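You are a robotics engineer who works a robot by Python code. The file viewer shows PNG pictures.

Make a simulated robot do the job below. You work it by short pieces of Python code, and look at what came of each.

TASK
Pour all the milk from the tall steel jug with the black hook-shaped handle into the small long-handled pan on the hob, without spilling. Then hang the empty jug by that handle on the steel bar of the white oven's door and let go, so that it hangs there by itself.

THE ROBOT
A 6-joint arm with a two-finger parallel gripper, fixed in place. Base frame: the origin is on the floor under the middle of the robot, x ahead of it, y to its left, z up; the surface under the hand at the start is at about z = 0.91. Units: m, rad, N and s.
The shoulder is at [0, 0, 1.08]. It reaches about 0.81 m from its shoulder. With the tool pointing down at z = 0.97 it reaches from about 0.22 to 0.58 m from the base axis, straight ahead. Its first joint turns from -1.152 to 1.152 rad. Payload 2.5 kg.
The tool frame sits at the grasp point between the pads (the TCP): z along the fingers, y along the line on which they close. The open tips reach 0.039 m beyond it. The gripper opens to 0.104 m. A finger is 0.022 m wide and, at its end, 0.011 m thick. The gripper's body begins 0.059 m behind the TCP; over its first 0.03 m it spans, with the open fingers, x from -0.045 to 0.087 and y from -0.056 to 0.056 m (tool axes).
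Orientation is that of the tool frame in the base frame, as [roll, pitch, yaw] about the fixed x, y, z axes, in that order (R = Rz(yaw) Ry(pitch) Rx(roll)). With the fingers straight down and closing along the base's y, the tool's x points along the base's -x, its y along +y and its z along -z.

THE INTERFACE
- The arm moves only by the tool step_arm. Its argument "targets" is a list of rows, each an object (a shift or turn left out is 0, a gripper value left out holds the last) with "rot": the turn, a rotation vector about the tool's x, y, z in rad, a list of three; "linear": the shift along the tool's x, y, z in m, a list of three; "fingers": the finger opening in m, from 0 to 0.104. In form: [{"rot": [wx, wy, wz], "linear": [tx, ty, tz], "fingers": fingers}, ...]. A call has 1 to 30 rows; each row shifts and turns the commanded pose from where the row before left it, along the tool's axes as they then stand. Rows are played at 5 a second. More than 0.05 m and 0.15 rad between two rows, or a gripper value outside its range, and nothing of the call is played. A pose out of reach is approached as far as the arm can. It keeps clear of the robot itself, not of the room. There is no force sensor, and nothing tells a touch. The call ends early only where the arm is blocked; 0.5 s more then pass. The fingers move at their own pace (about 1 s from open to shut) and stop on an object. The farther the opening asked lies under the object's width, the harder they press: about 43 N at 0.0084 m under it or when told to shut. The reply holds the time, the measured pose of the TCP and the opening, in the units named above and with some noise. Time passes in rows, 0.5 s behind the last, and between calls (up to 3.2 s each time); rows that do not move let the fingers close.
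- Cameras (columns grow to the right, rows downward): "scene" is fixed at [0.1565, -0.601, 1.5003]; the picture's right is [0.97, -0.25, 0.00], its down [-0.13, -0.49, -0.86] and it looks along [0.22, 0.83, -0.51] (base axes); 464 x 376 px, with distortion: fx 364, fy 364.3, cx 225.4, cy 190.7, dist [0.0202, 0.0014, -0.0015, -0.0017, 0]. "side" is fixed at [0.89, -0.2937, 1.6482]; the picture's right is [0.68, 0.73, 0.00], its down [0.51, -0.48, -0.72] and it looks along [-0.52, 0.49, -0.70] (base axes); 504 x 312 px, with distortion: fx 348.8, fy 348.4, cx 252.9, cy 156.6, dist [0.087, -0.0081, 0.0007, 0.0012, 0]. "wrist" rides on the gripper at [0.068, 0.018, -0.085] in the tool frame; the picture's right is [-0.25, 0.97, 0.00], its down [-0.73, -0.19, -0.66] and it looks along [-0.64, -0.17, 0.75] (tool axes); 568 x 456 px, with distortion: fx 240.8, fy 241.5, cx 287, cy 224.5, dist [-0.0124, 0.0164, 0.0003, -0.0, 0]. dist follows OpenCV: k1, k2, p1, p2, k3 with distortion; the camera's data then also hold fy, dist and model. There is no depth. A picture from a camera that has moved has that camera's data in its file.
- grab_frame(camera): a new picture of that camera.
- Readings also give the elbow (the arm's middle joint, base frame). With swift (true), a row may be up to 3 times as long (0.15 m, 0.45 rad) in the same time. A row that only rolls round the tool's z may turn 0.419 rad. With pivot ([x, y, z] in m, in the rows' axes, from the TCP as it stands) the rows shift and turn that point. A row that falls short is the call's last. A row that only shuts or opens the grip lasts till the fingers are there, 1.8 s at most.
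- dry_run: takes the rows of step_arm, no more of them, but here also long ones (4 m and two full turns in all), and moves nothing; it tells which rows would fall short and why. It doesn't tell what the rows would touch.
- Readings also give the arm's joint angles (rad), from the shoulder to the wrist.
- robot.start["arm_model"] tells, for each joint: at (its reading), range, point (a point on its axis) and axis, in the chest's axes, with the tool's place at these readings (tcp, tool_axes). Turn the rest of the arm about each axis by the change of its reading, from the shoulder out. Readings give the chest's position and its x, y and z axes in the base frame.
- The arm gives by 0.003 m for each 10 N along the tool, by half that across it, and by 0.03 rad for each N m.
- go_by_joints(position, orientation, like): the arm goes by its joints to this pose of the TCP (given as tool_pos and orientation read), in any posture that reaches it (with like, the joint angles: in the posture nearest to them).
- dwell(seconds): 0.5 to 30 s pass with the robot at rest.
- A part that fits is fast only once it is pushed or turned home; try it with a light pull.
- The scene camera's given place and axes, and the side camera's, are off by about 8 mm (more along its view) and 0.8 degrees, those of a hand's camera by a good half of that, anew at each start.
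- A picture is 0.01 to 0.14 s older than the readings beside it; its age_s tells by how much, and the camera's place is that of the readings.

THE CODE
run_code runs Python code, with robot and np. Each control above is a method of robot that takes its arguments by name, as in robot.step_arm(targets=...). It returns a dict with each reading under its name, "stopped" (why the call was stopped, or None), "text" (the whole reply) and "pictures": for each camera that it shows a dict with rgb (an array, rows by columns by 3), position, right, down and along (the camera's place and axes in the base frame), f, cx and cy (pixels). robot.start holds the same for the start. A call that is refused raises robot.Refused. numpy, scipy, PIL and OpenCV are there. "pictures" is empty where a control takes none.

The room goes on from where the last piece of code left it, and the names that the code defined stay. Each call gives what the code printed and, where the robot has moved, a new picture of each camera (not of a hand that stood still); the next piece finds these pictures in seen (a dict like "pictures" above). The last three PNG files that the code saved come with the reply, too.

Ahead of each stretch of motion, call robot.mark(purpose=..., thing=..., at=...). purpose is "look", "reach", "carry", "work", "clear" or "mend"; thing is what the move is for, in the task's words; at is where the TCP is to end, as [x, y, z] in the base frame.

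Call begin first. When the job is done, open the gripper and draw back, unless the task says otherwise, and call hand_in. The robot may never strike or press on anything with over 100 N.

Request:
begin()

```text
The code runs in /workdir/runs/start0.
time_s: 0.0
tool_pos: [0.2209, 0.2795, 1.2384]
orientation: [3.141, -0.002, 3.142]
opening: 0.1041
joint angles: [-0.899, 0.188, 0.0, 1.307, -0.67, 2.019, 0.229]
elbow: [0.0564, 0.0711, 1.3986]
chest position: [-0.0, -0.0006, 1.0798]
chest axes: [[1.0, 0.0002, 0.0], [-0.0002, 1.0, 0.0], [0.0, 0.0, 1.0]]
at 0 s; pictures: scene, wrist, side
```

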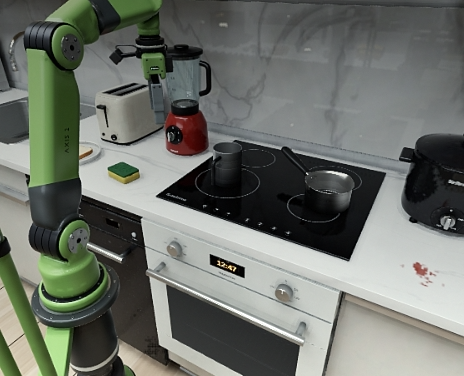

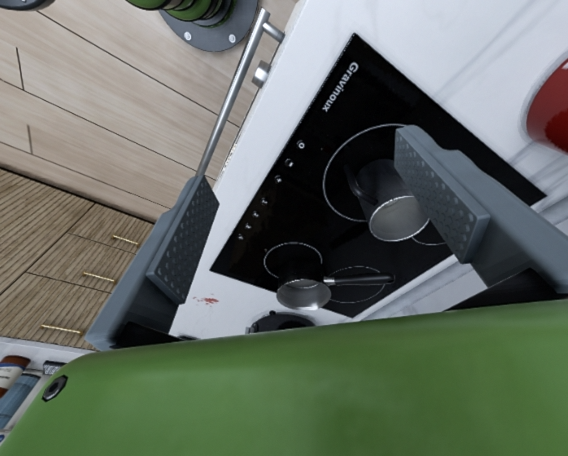

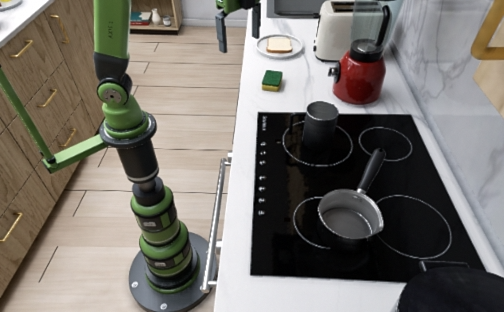

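```python
import numpy as np, cv2, json
from PIL import Image
s=robot.start
for k,v in s.items():
    if k!='pictures': print(k, v)
for c,p in s['pictures'].items():
    print(c,{k:(v if k!='rgb' else v.shape) for k,v in p.items()})
def crop(p,x0,y0,x1,y1,sc,name,gamma=1.0):
    im=p['rgb'] if isinstance(p,dict) else p
    a=im[y0:y1,x0:x1]
    a=(255*(a/255.)**gamma).astype(np.uint8)
    a=cv2.resize(a,None,fx=sc,fy=sc,interpolation=cv2.INTER_CUBIC)
    Image.fromarray(a).save(name)
P=s['pictures']
crop(P['scene'],180,120,380,240,6,'a.png',0.6)
crop(P['side'],260,80,420,260,6,'b.png',0.6)
crop(P['wrist'],250,110,460,330,5,'c.png',0.6)
```

```text
stopped None
text time_s: 0.0
tool_pos: [0.2209, 0.2795, 1.2384]
orientation: [3.141, -0.002, 3.142]
opening: 0.1041
joint angles: [-0.899, 0.188, 0.0, 1.307, -0.67, 2.019, 0.229]
elbow: [0.0564, 0.0711, 1.3986]
chest position: [-0.0, -0.0006, 1.0798]
chest axes: [[1.0, 0.0002, 0.0], [-0.0002, 1.0, 0.0], [0.0, 0.0, 1.0]]
time_s 0.0
tool_pos [0.2209, 0.2795, 1.2384]
orientation [3.141, -0.002, 3.142]
opening 0.1041
joint angles [-0.899, 0.188, 0.0, 1.307, -0.67, 2.019, 0.229]
elbow [0.0564, 0.0711, 1.3986]
chest position [-0.0, -0.0006, 1.0798]
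chest axes [[1.0, 0.0002, 0.0], [-0.0002, 1.0, 0.0], [0.0, 0.0, 1.0]]
arm_model {'at': [-0.89954, 0.1885, 0.0, 1.3076, -0.67056, 2.01882, 0.22794], 'range': [[-1.11701, 1.11701], [-1.46608, 2.05949], [0.0, 0.0], [0.03491, 2.56563], [-2.86234, 2.86234], [-2.86234, 2.86234], [-3.00197, 3.00197]], 'point': [[0.0, 0.0, -0.115], [0.0, 0.0, 0.0], [0.0115, 0.0145, 0.0972], [0.0552, 0.0695, 0.319], [0.1075, 0.1353, 0.3528], [0.2213, 0.2787, 0.3665], [0.2213, 0.2788, 0.3025]], 'axis': [[0.0, 0.0, -1.0], [-0.7831, 0.6219, 0.0], [0.0, 0.0, 0.0], [-0.7831, 0.6219, 0.0], [0.6202, 0.7809, 0.0747], [-0.1961, 0.844, -0.4992], [-0.001, 0.001, -1.0]], 'slides': [False, False, False, False, False, False, False], 'tcp': [0.2211, 0.2789, 0.158], 'tool_axes': [[-1.0, 0.0001, 0.001], [0.0001, 1.0, 0.001], [-0.001, 0.001, -1.0]]}
scene {'position': array([ 0.1565, -0.601 ,  1.5003]), 'right': array([ 0.967 , -0.2549,  0.    ]), 'down': array([-0.1291, -0.49  , -0.8621]), 'along': array([ 0.2197,  0.8337, -0.5067]), 'f': 364.0, 'cx': 225.4, 'cy': 190.7, 'fy': 364.3, 'dist': array([ 0.0202,  0.0014, -0.0015, -0.0017,  0.    ]), 'model': 'radial', 'age_s': 0.134, 'rgb': (376, 464, 3)}
wrist {'position': array([0.1525, 0.2964, 1.3226]), 'right': array([ 2.530e-01,  9.675e-01, -6.000e-04]), 'down': array([ 0.73  , -0.1905,  0.6564]), 'along': array([ 0.635 , -0.1664, -0.7544]), 'f': 240.8, 'cx': 287.0, 'cy': 224.5, 'fy': 241.5, 'dist': array([-0.0124,  0.0164,  0.0003, -0.    ,  0.    ]), 'model': 'radial', 'age_s': 0.138, 'rgb': (456, 568, 3)}
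side {'position': array([ 0.89  , -0.2937,  1.6482]), 'right': array([0.6838, 0.7297, 0.    ]), 'down': array([ 0.5072, -0.4753, -0.7189]), 'along': array([-0.5245,  0.4916, -0.6951]), 'f': 348.8, 'cx': 252.9, 'cy': 156.6, 'fy': 348.4, 'dist': array([ 0.087 , -0.0081,  0.0007,  0.0012,  0.    ]), 'model': 'radial', 'age_s': 0.117, 'rgb': (312, 504, 3)}
at 0 s; pictures: a.png, b.png, c.png
```

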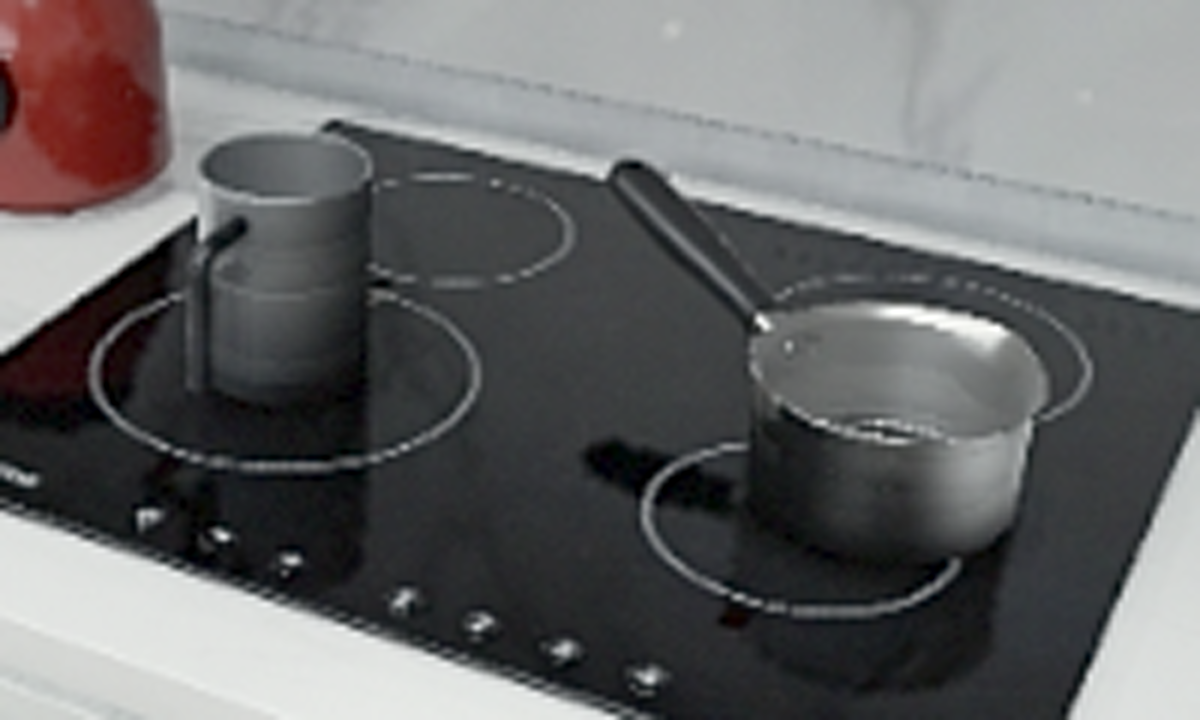

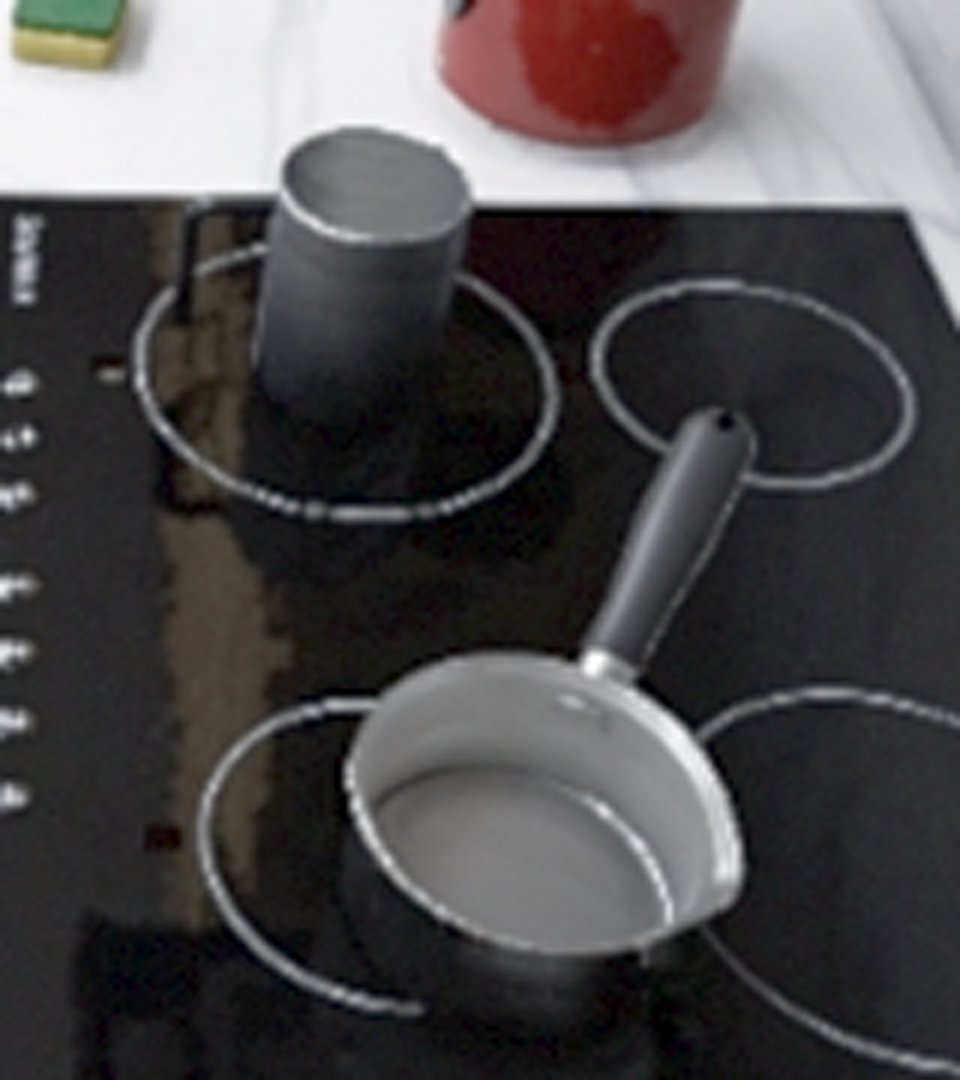

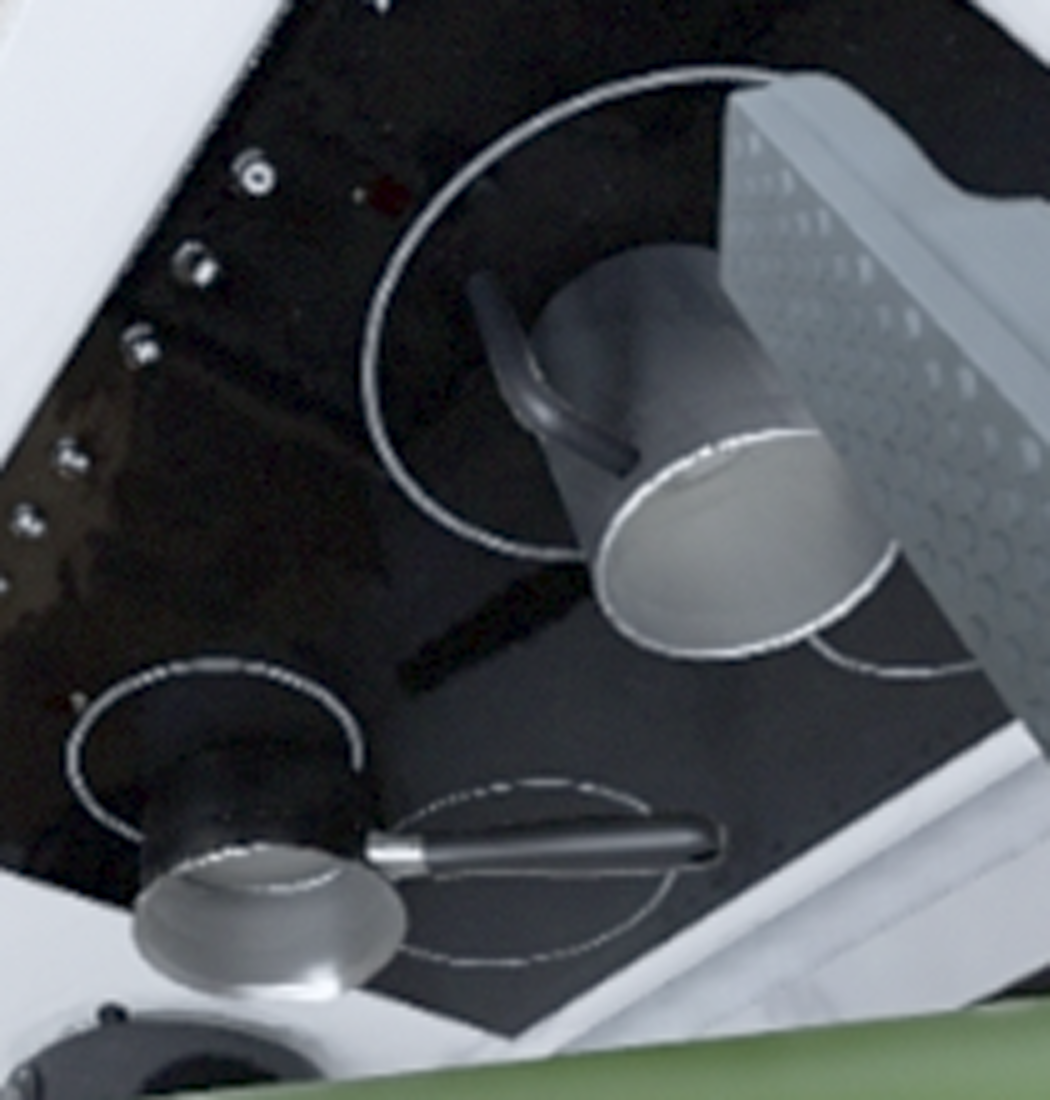

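```python
def avg(cam,n=8):
    L=[]
    for i in range(n):
        r=robot.grab_frame(camera=cam)
        p=r['pictures'][cam]
        L.append(p['rgb'].astype(float))
    q=dict(p); q['rgb']=np.clip(np.mean(L,0),0,255)
    return q
A0={c:avg(c) for c in ['scene','side','wrist']}
def crop(p,x0,y0,x1,y1,sc,name,gamma=1.0,grid=0,pts=None,lines=None):
    im=p['rgb'] if isinstance(p,dict) else p
    a=im[y0:y1,x0:x1].astype(np.float32)
    a=cv2.resize(a,None,fx=sc,fy=sc,interpolation=cv2.INTER_CUBIC)
    a=(255*np.clip(a/255.,0,1)**gamma).astype(np.uint8).copy()
    f=lambda u,v:(int(round((u-x0+0.5)*sc-0.5)),int(round((v-y0+0.5)*sc-0.5)))
    if grid:
        for u in range((x0//grid+1)*grid,x1,grid):
            X=f(u,0)[0]; cv2.line(a,(X,0),(X,8),(255,255,0),1); cv2.putText(a,str(u),(X-12,20),0,0.4,(255,255,0),1)
        for v in range((y0//grid+1)*grid,y1,grid):
            Y=f(0,v)[1]; cv2.line(a,(0,Y),(8,Y),(255,255,0),1); cv2.putText(a,str(v),(10,Y+4),0,0.4,(255,255,0),1)
    if pts is not None:
        for u,v in pts:
            if np.isfinite(u) and abs(u)<5000 and abs(v)<5000: cv2.circle(a,f(u,v),1,(255,0,0),-1)
    Image.fromarray(a).save(name)
crop(A0['scene'],0,0,464,376,3,'a.png',0.8,grid=20)
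crop(A0['side'],0,0,504,312,3,'b.png',0.8,grid=20)
crop(A0['wrist'],0,0,568,456,2.5,'c.png',0.8,grid=20)
print(A0['wrist']['position'])
```

```text
[0.1525 0.2964 1.3226]
at 0 s; pictures: a.png, b.png, c.png
```

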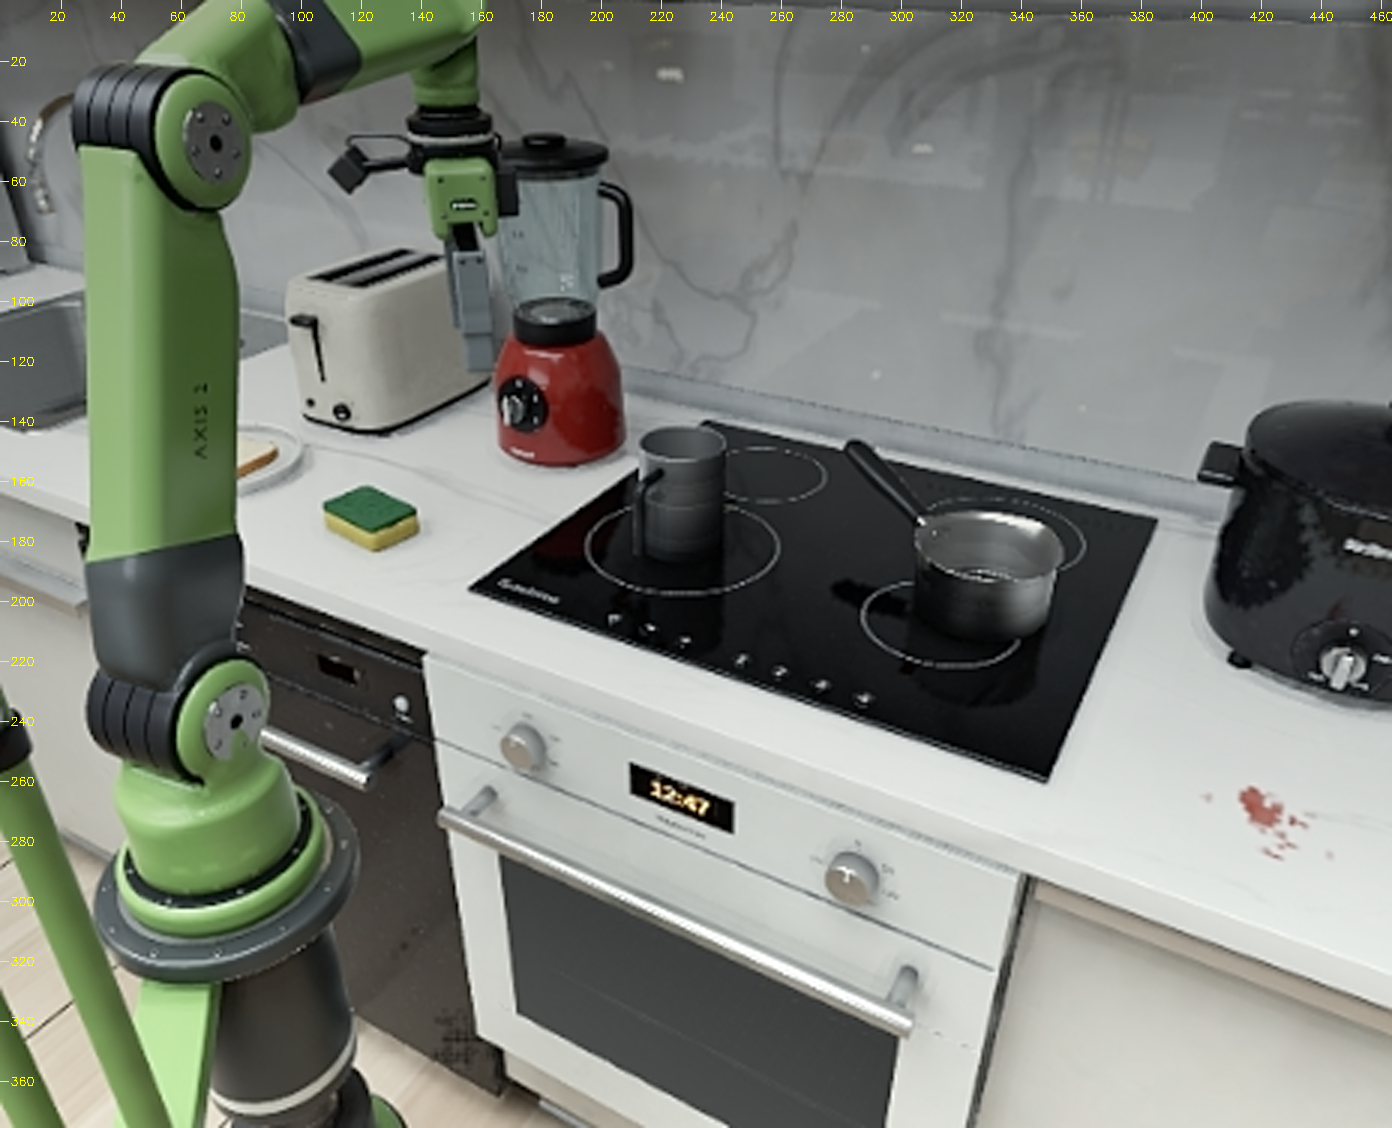

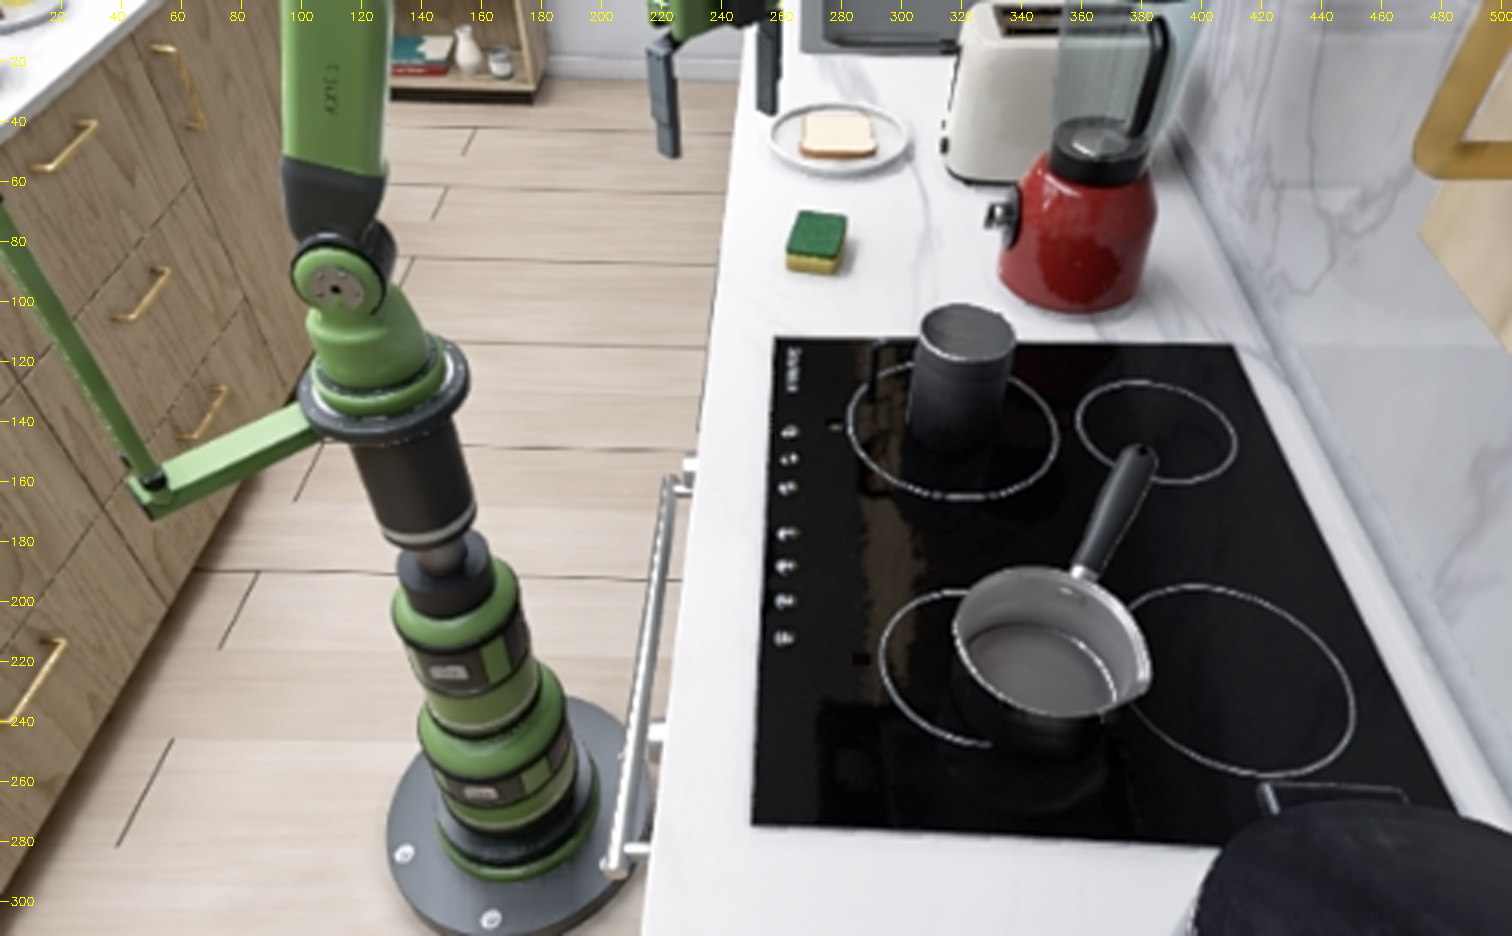

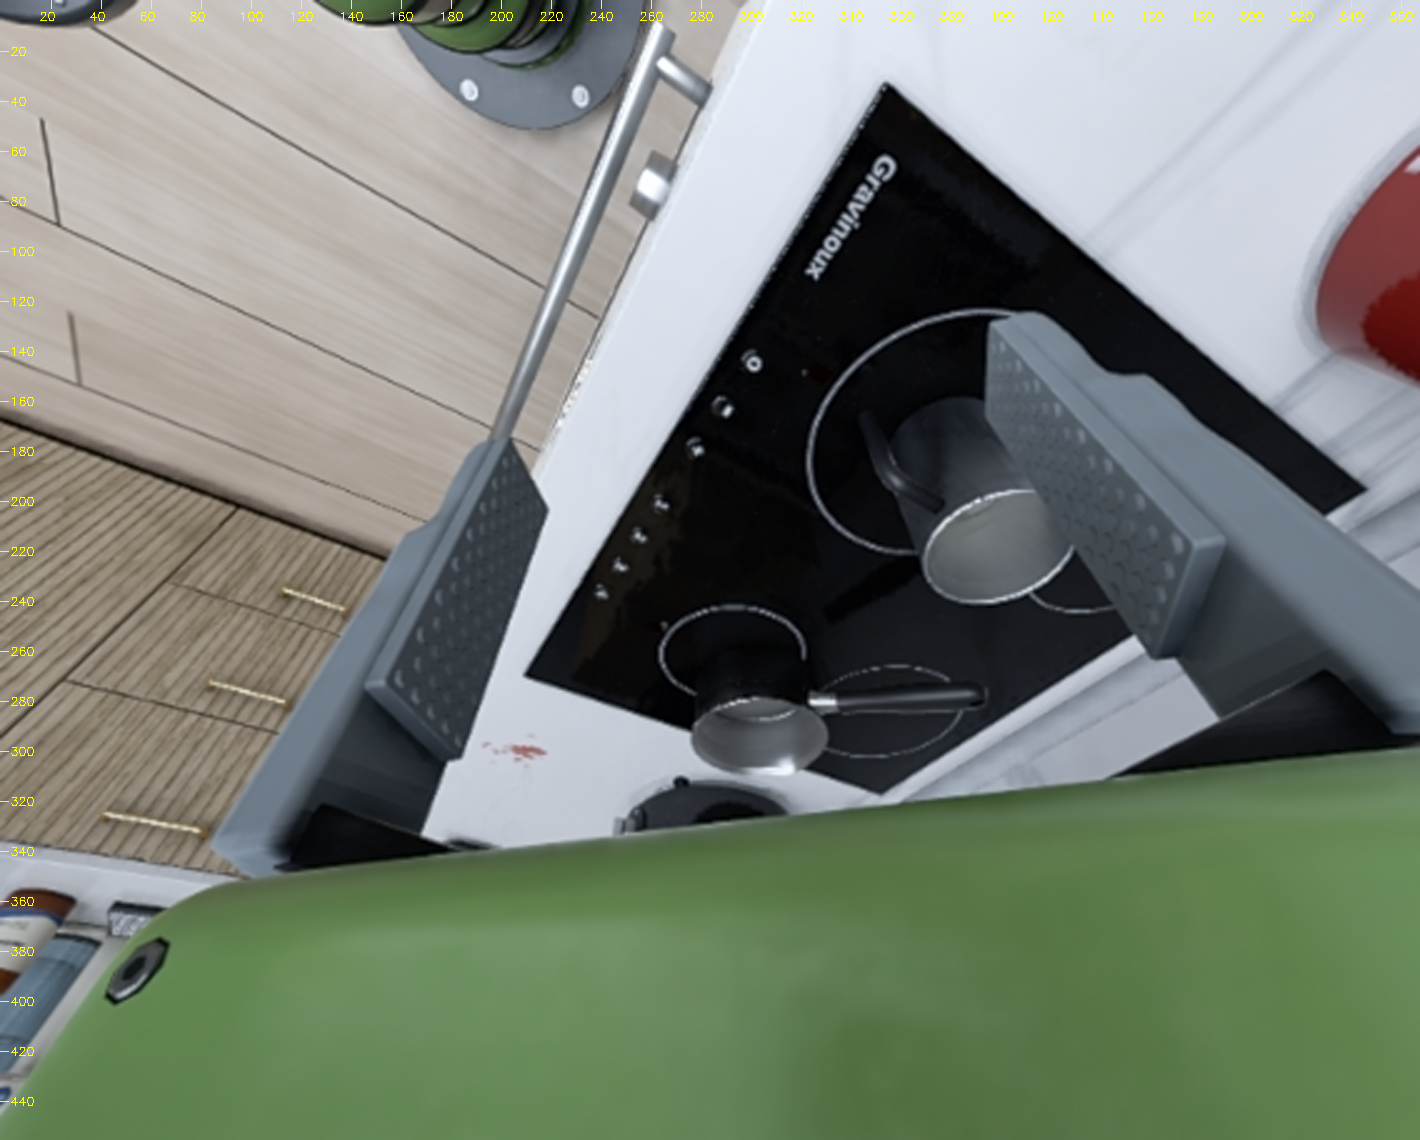

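```python
crop(A0['scene'],135,190,345,376,7,'a.png',0.9,grid=10)
crop(A0['side'],190,140,290,305,8,'b.png',0.9,grid=10)
crop(A0['wrist'],180,0,380,250,6,'c.png',0.9,grid=10)
```

```text
at 0 s; pictures: a.png, b.png, c.png
```

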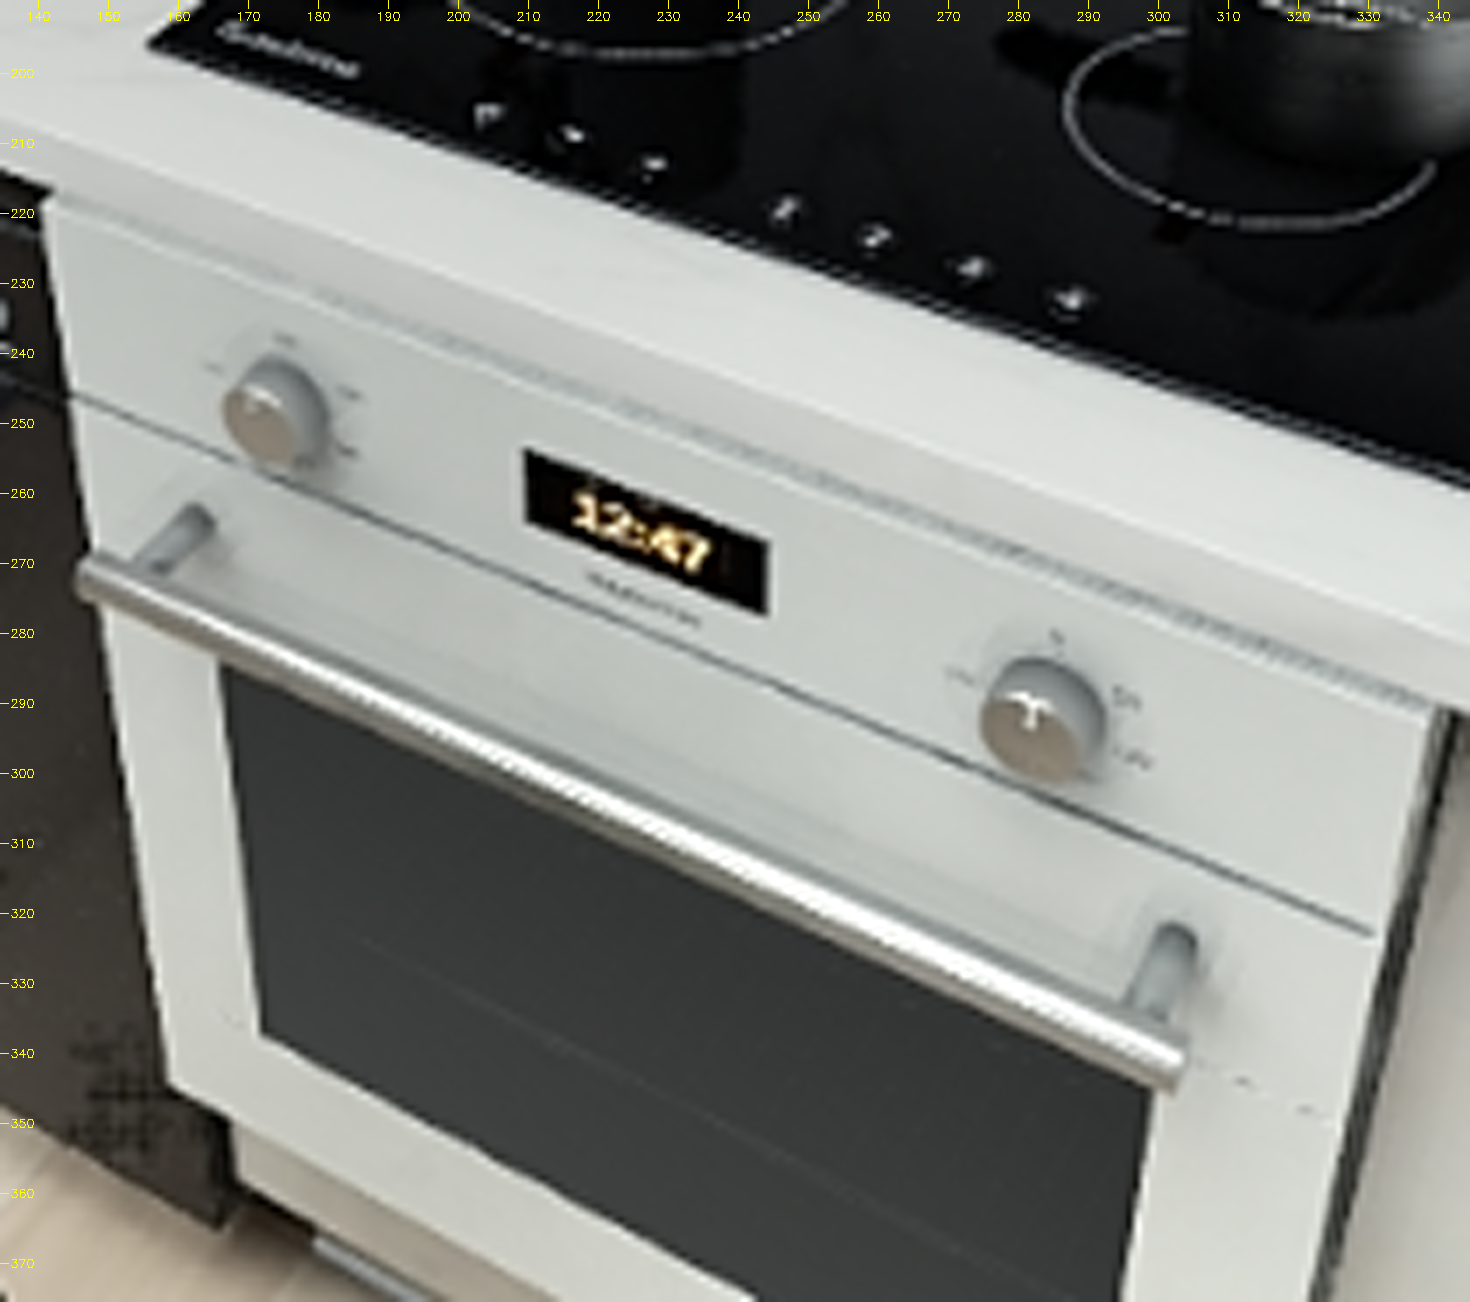

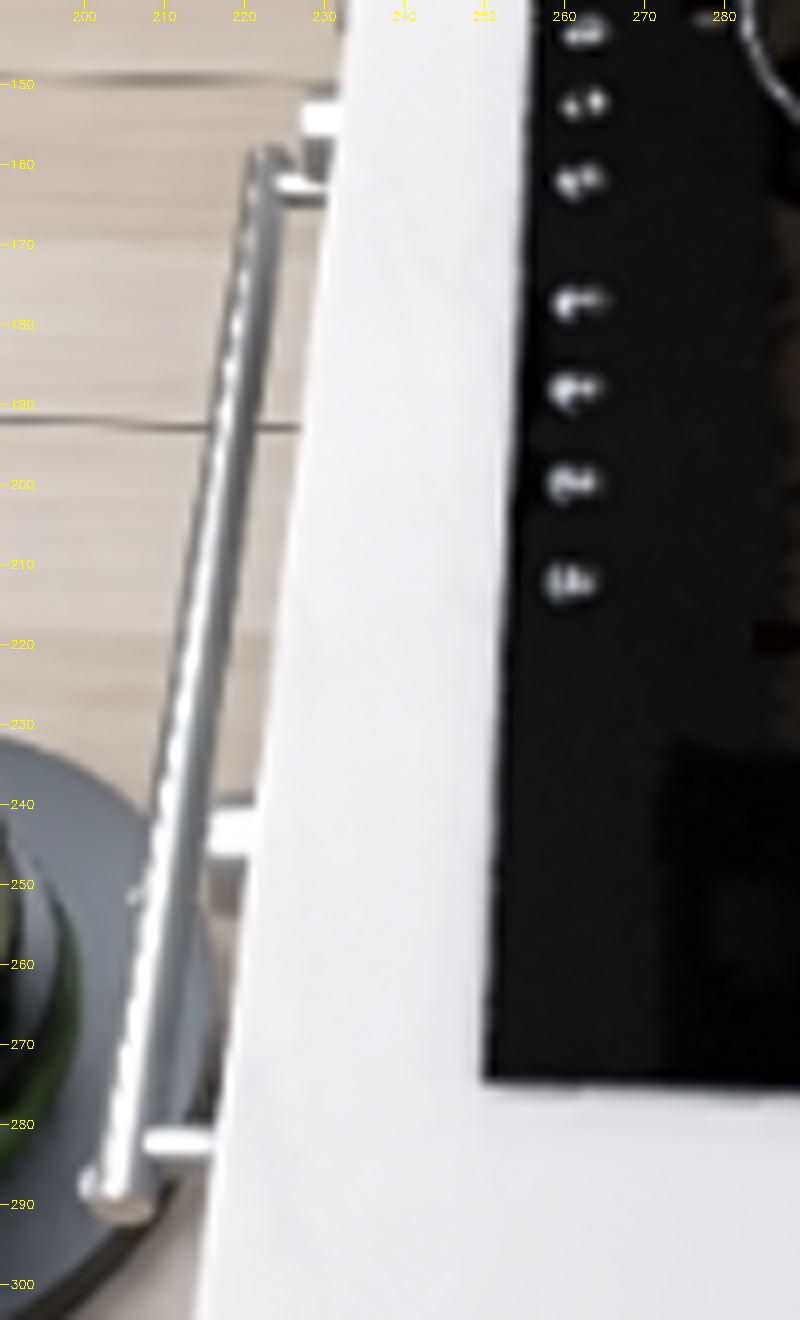

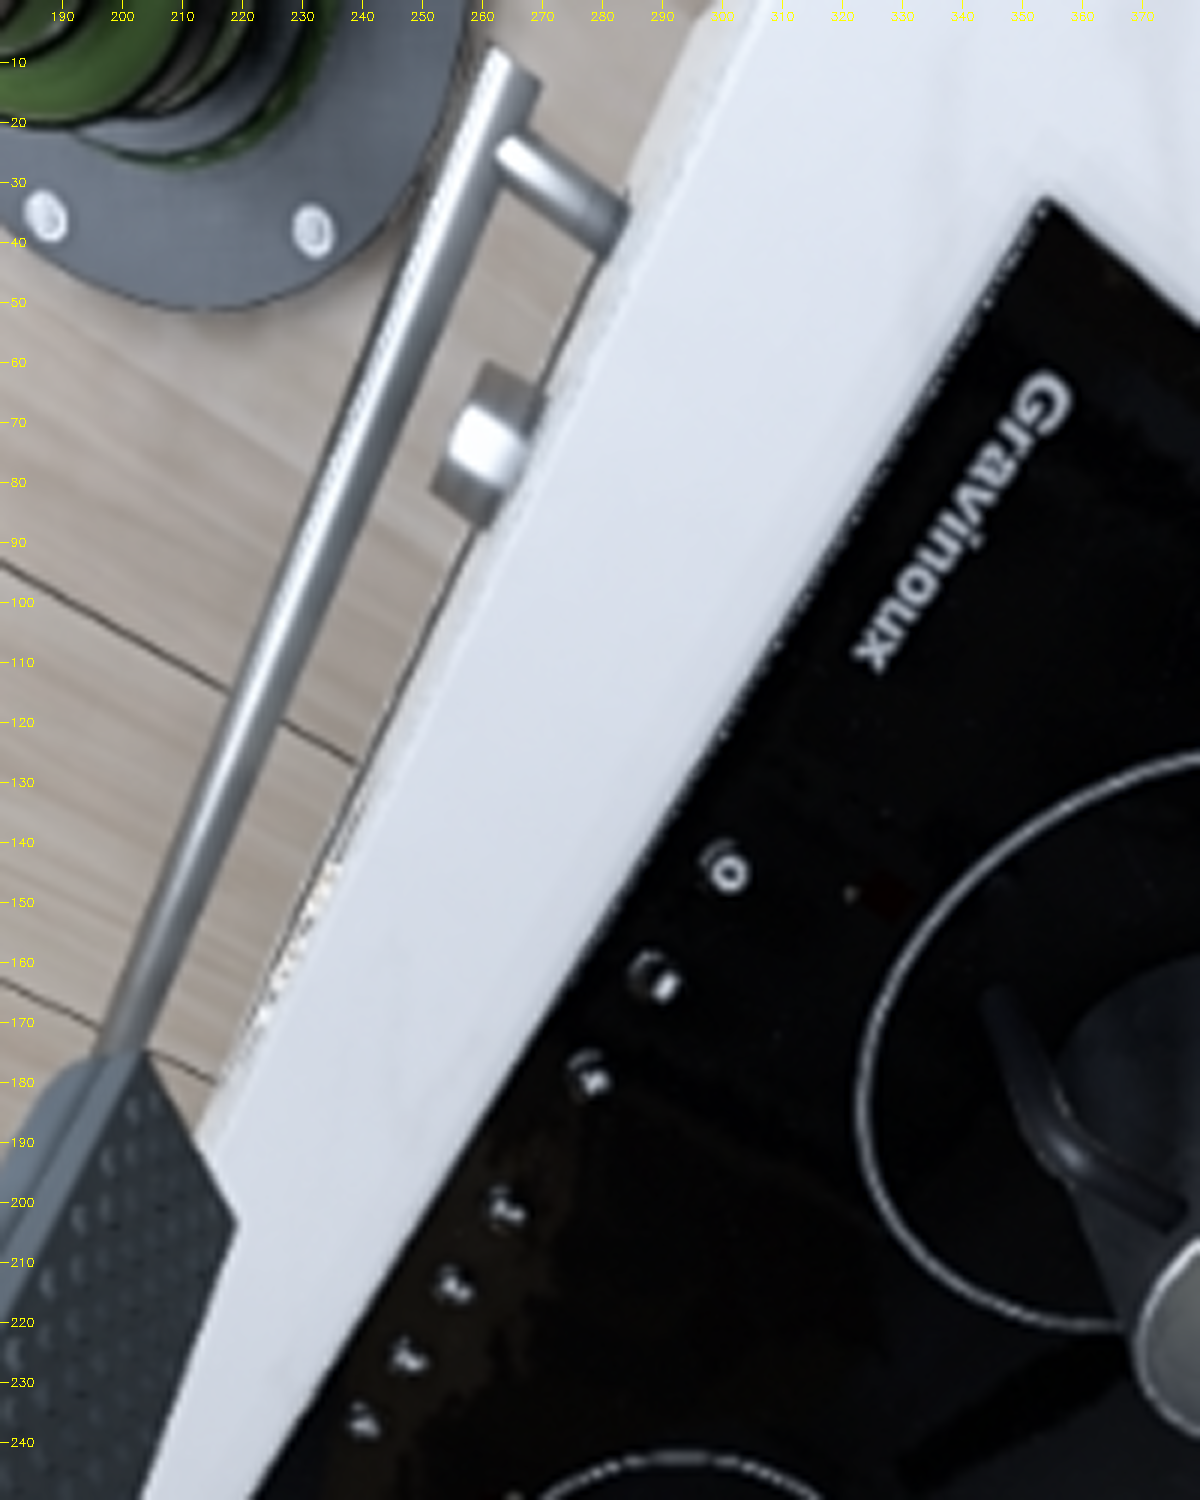

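```python
crop(A0['scene'],190,130,270,205,15,'a.png',0.5,grid=5)
crop(A0['side'],275,92,360,172,14,'b.png',0.5,grid=5)
crop(A0['wrist'],315,135,440,250,10,'c.png',0.5,grid=5)
```

```text
at 0 s; pictures: a.png, b.png, c.png
```

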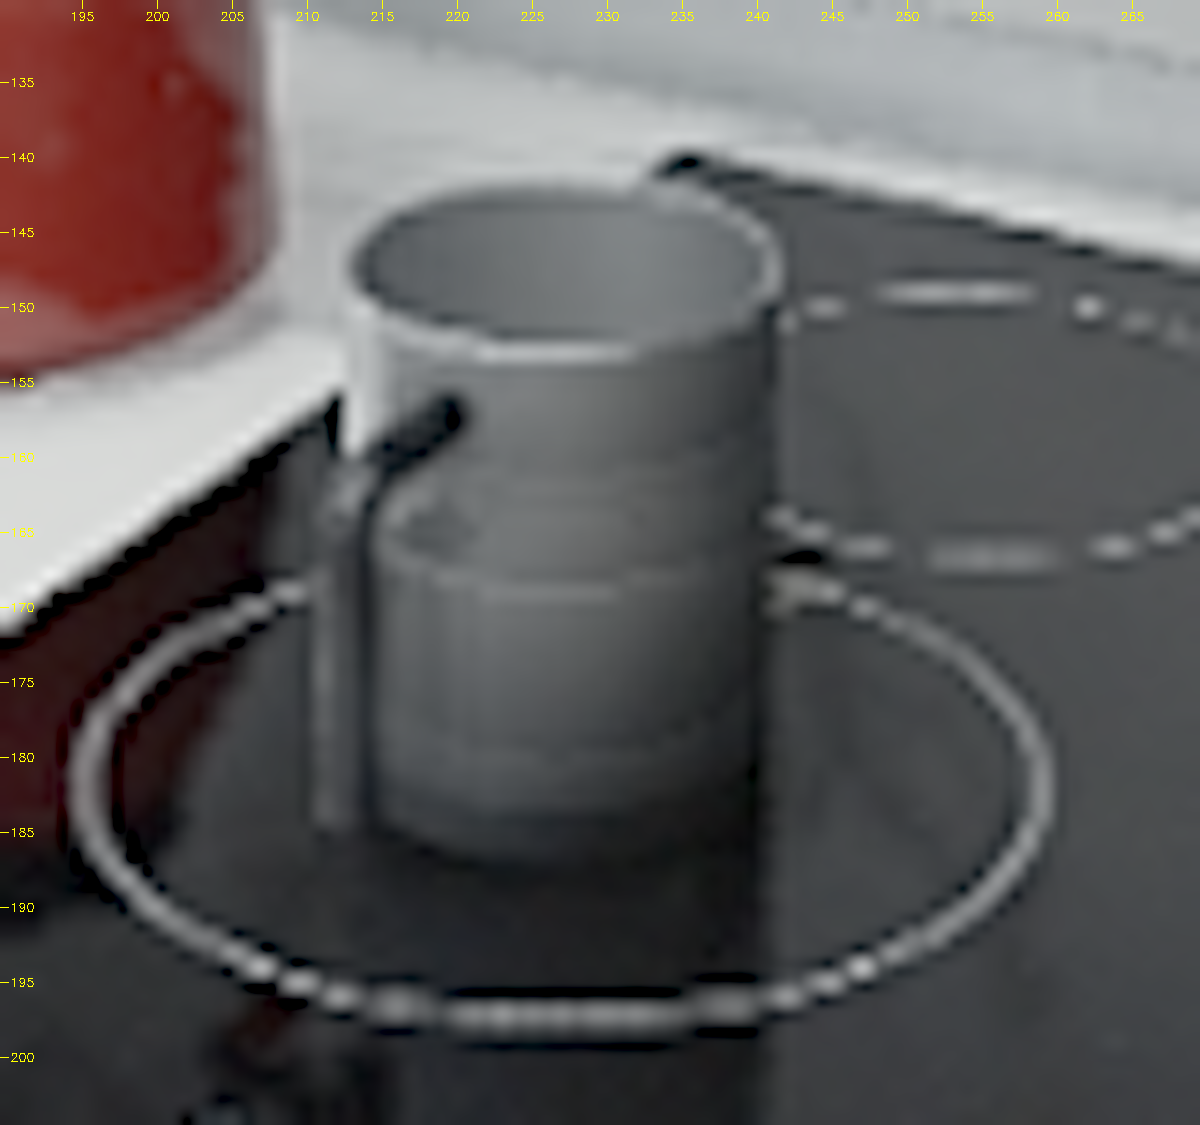

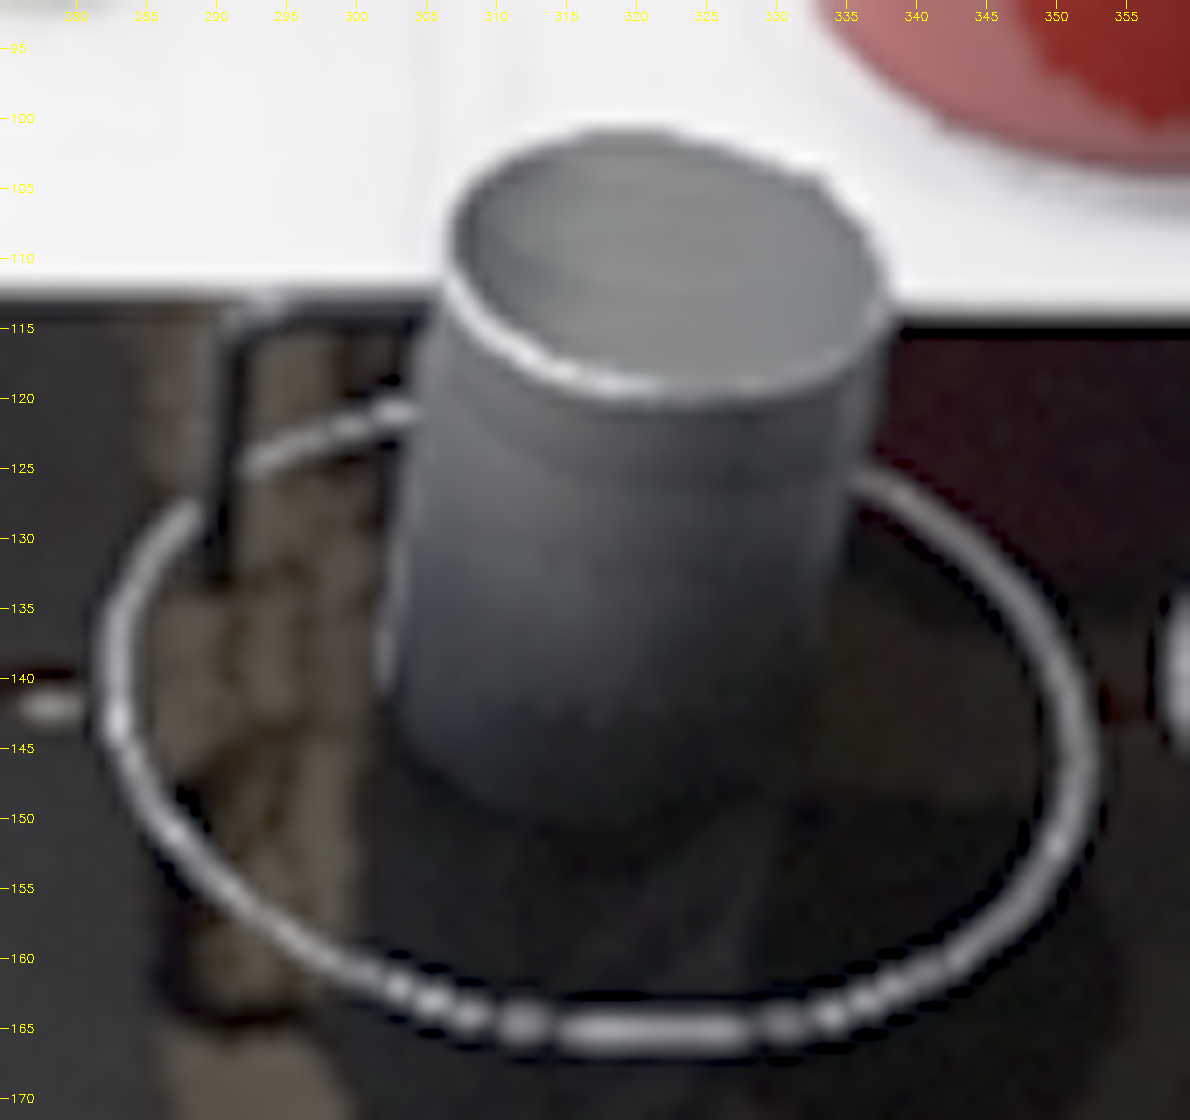

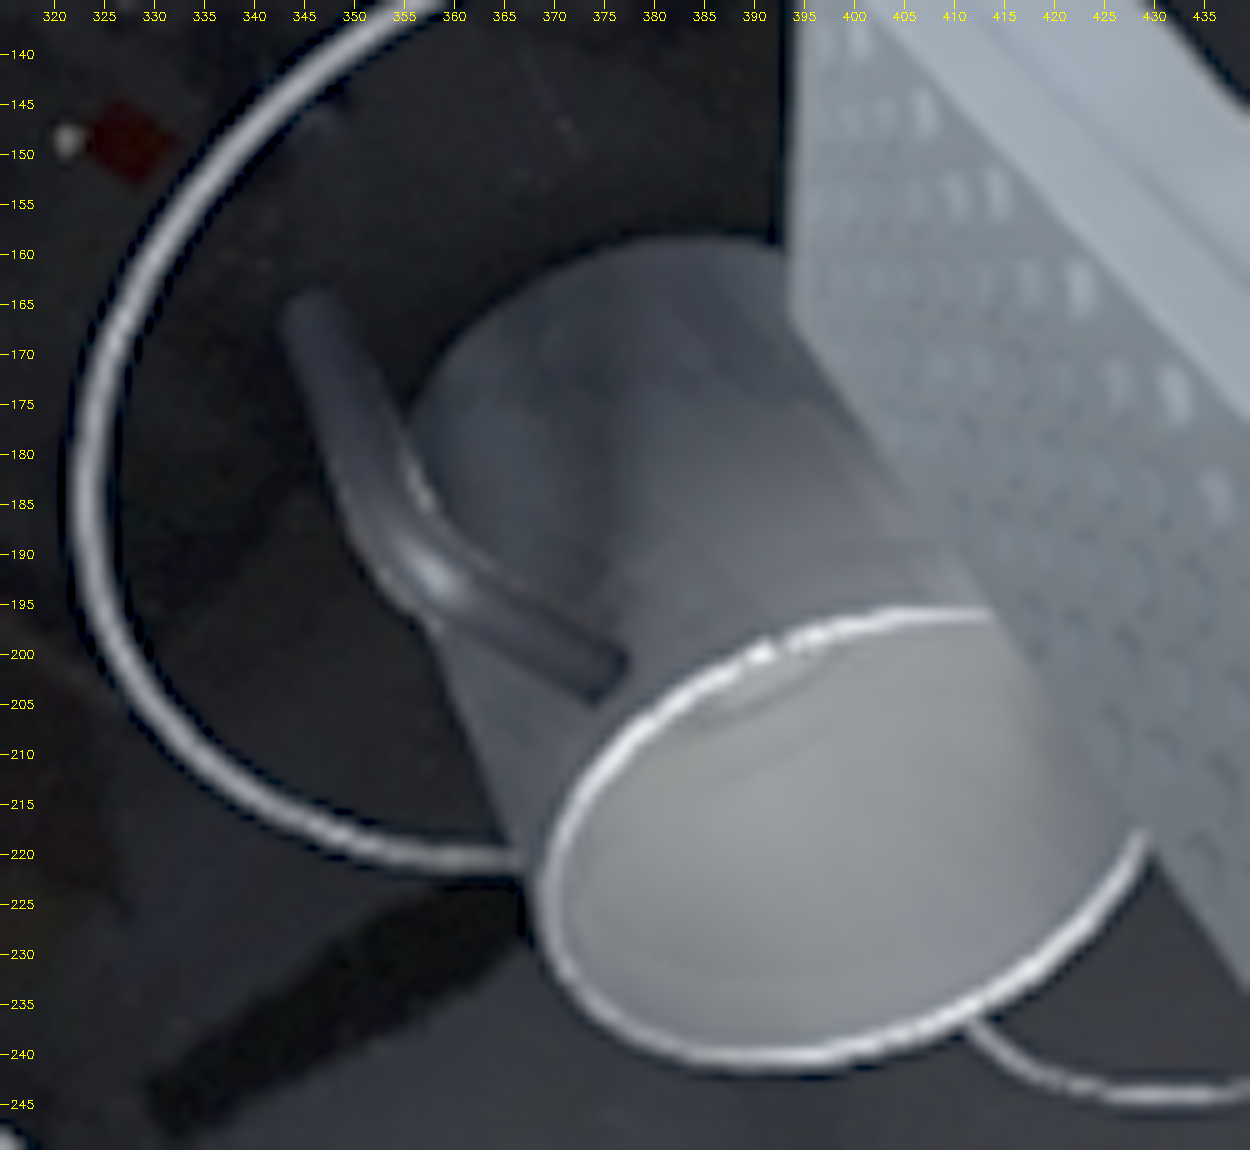

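```python
crop(A0['scene'],270,135,395,270,10,'a.png',0.6,grid=5)
crop(A0['side'],280,105,470,290,7,'b.png',0.6,grid=10)
crop(A0['wrist'],200,230,400,330,7,'c.png',0.6,grid=10)
```

```text
at 0 s; pictures: a.png, b.png, c.png
```

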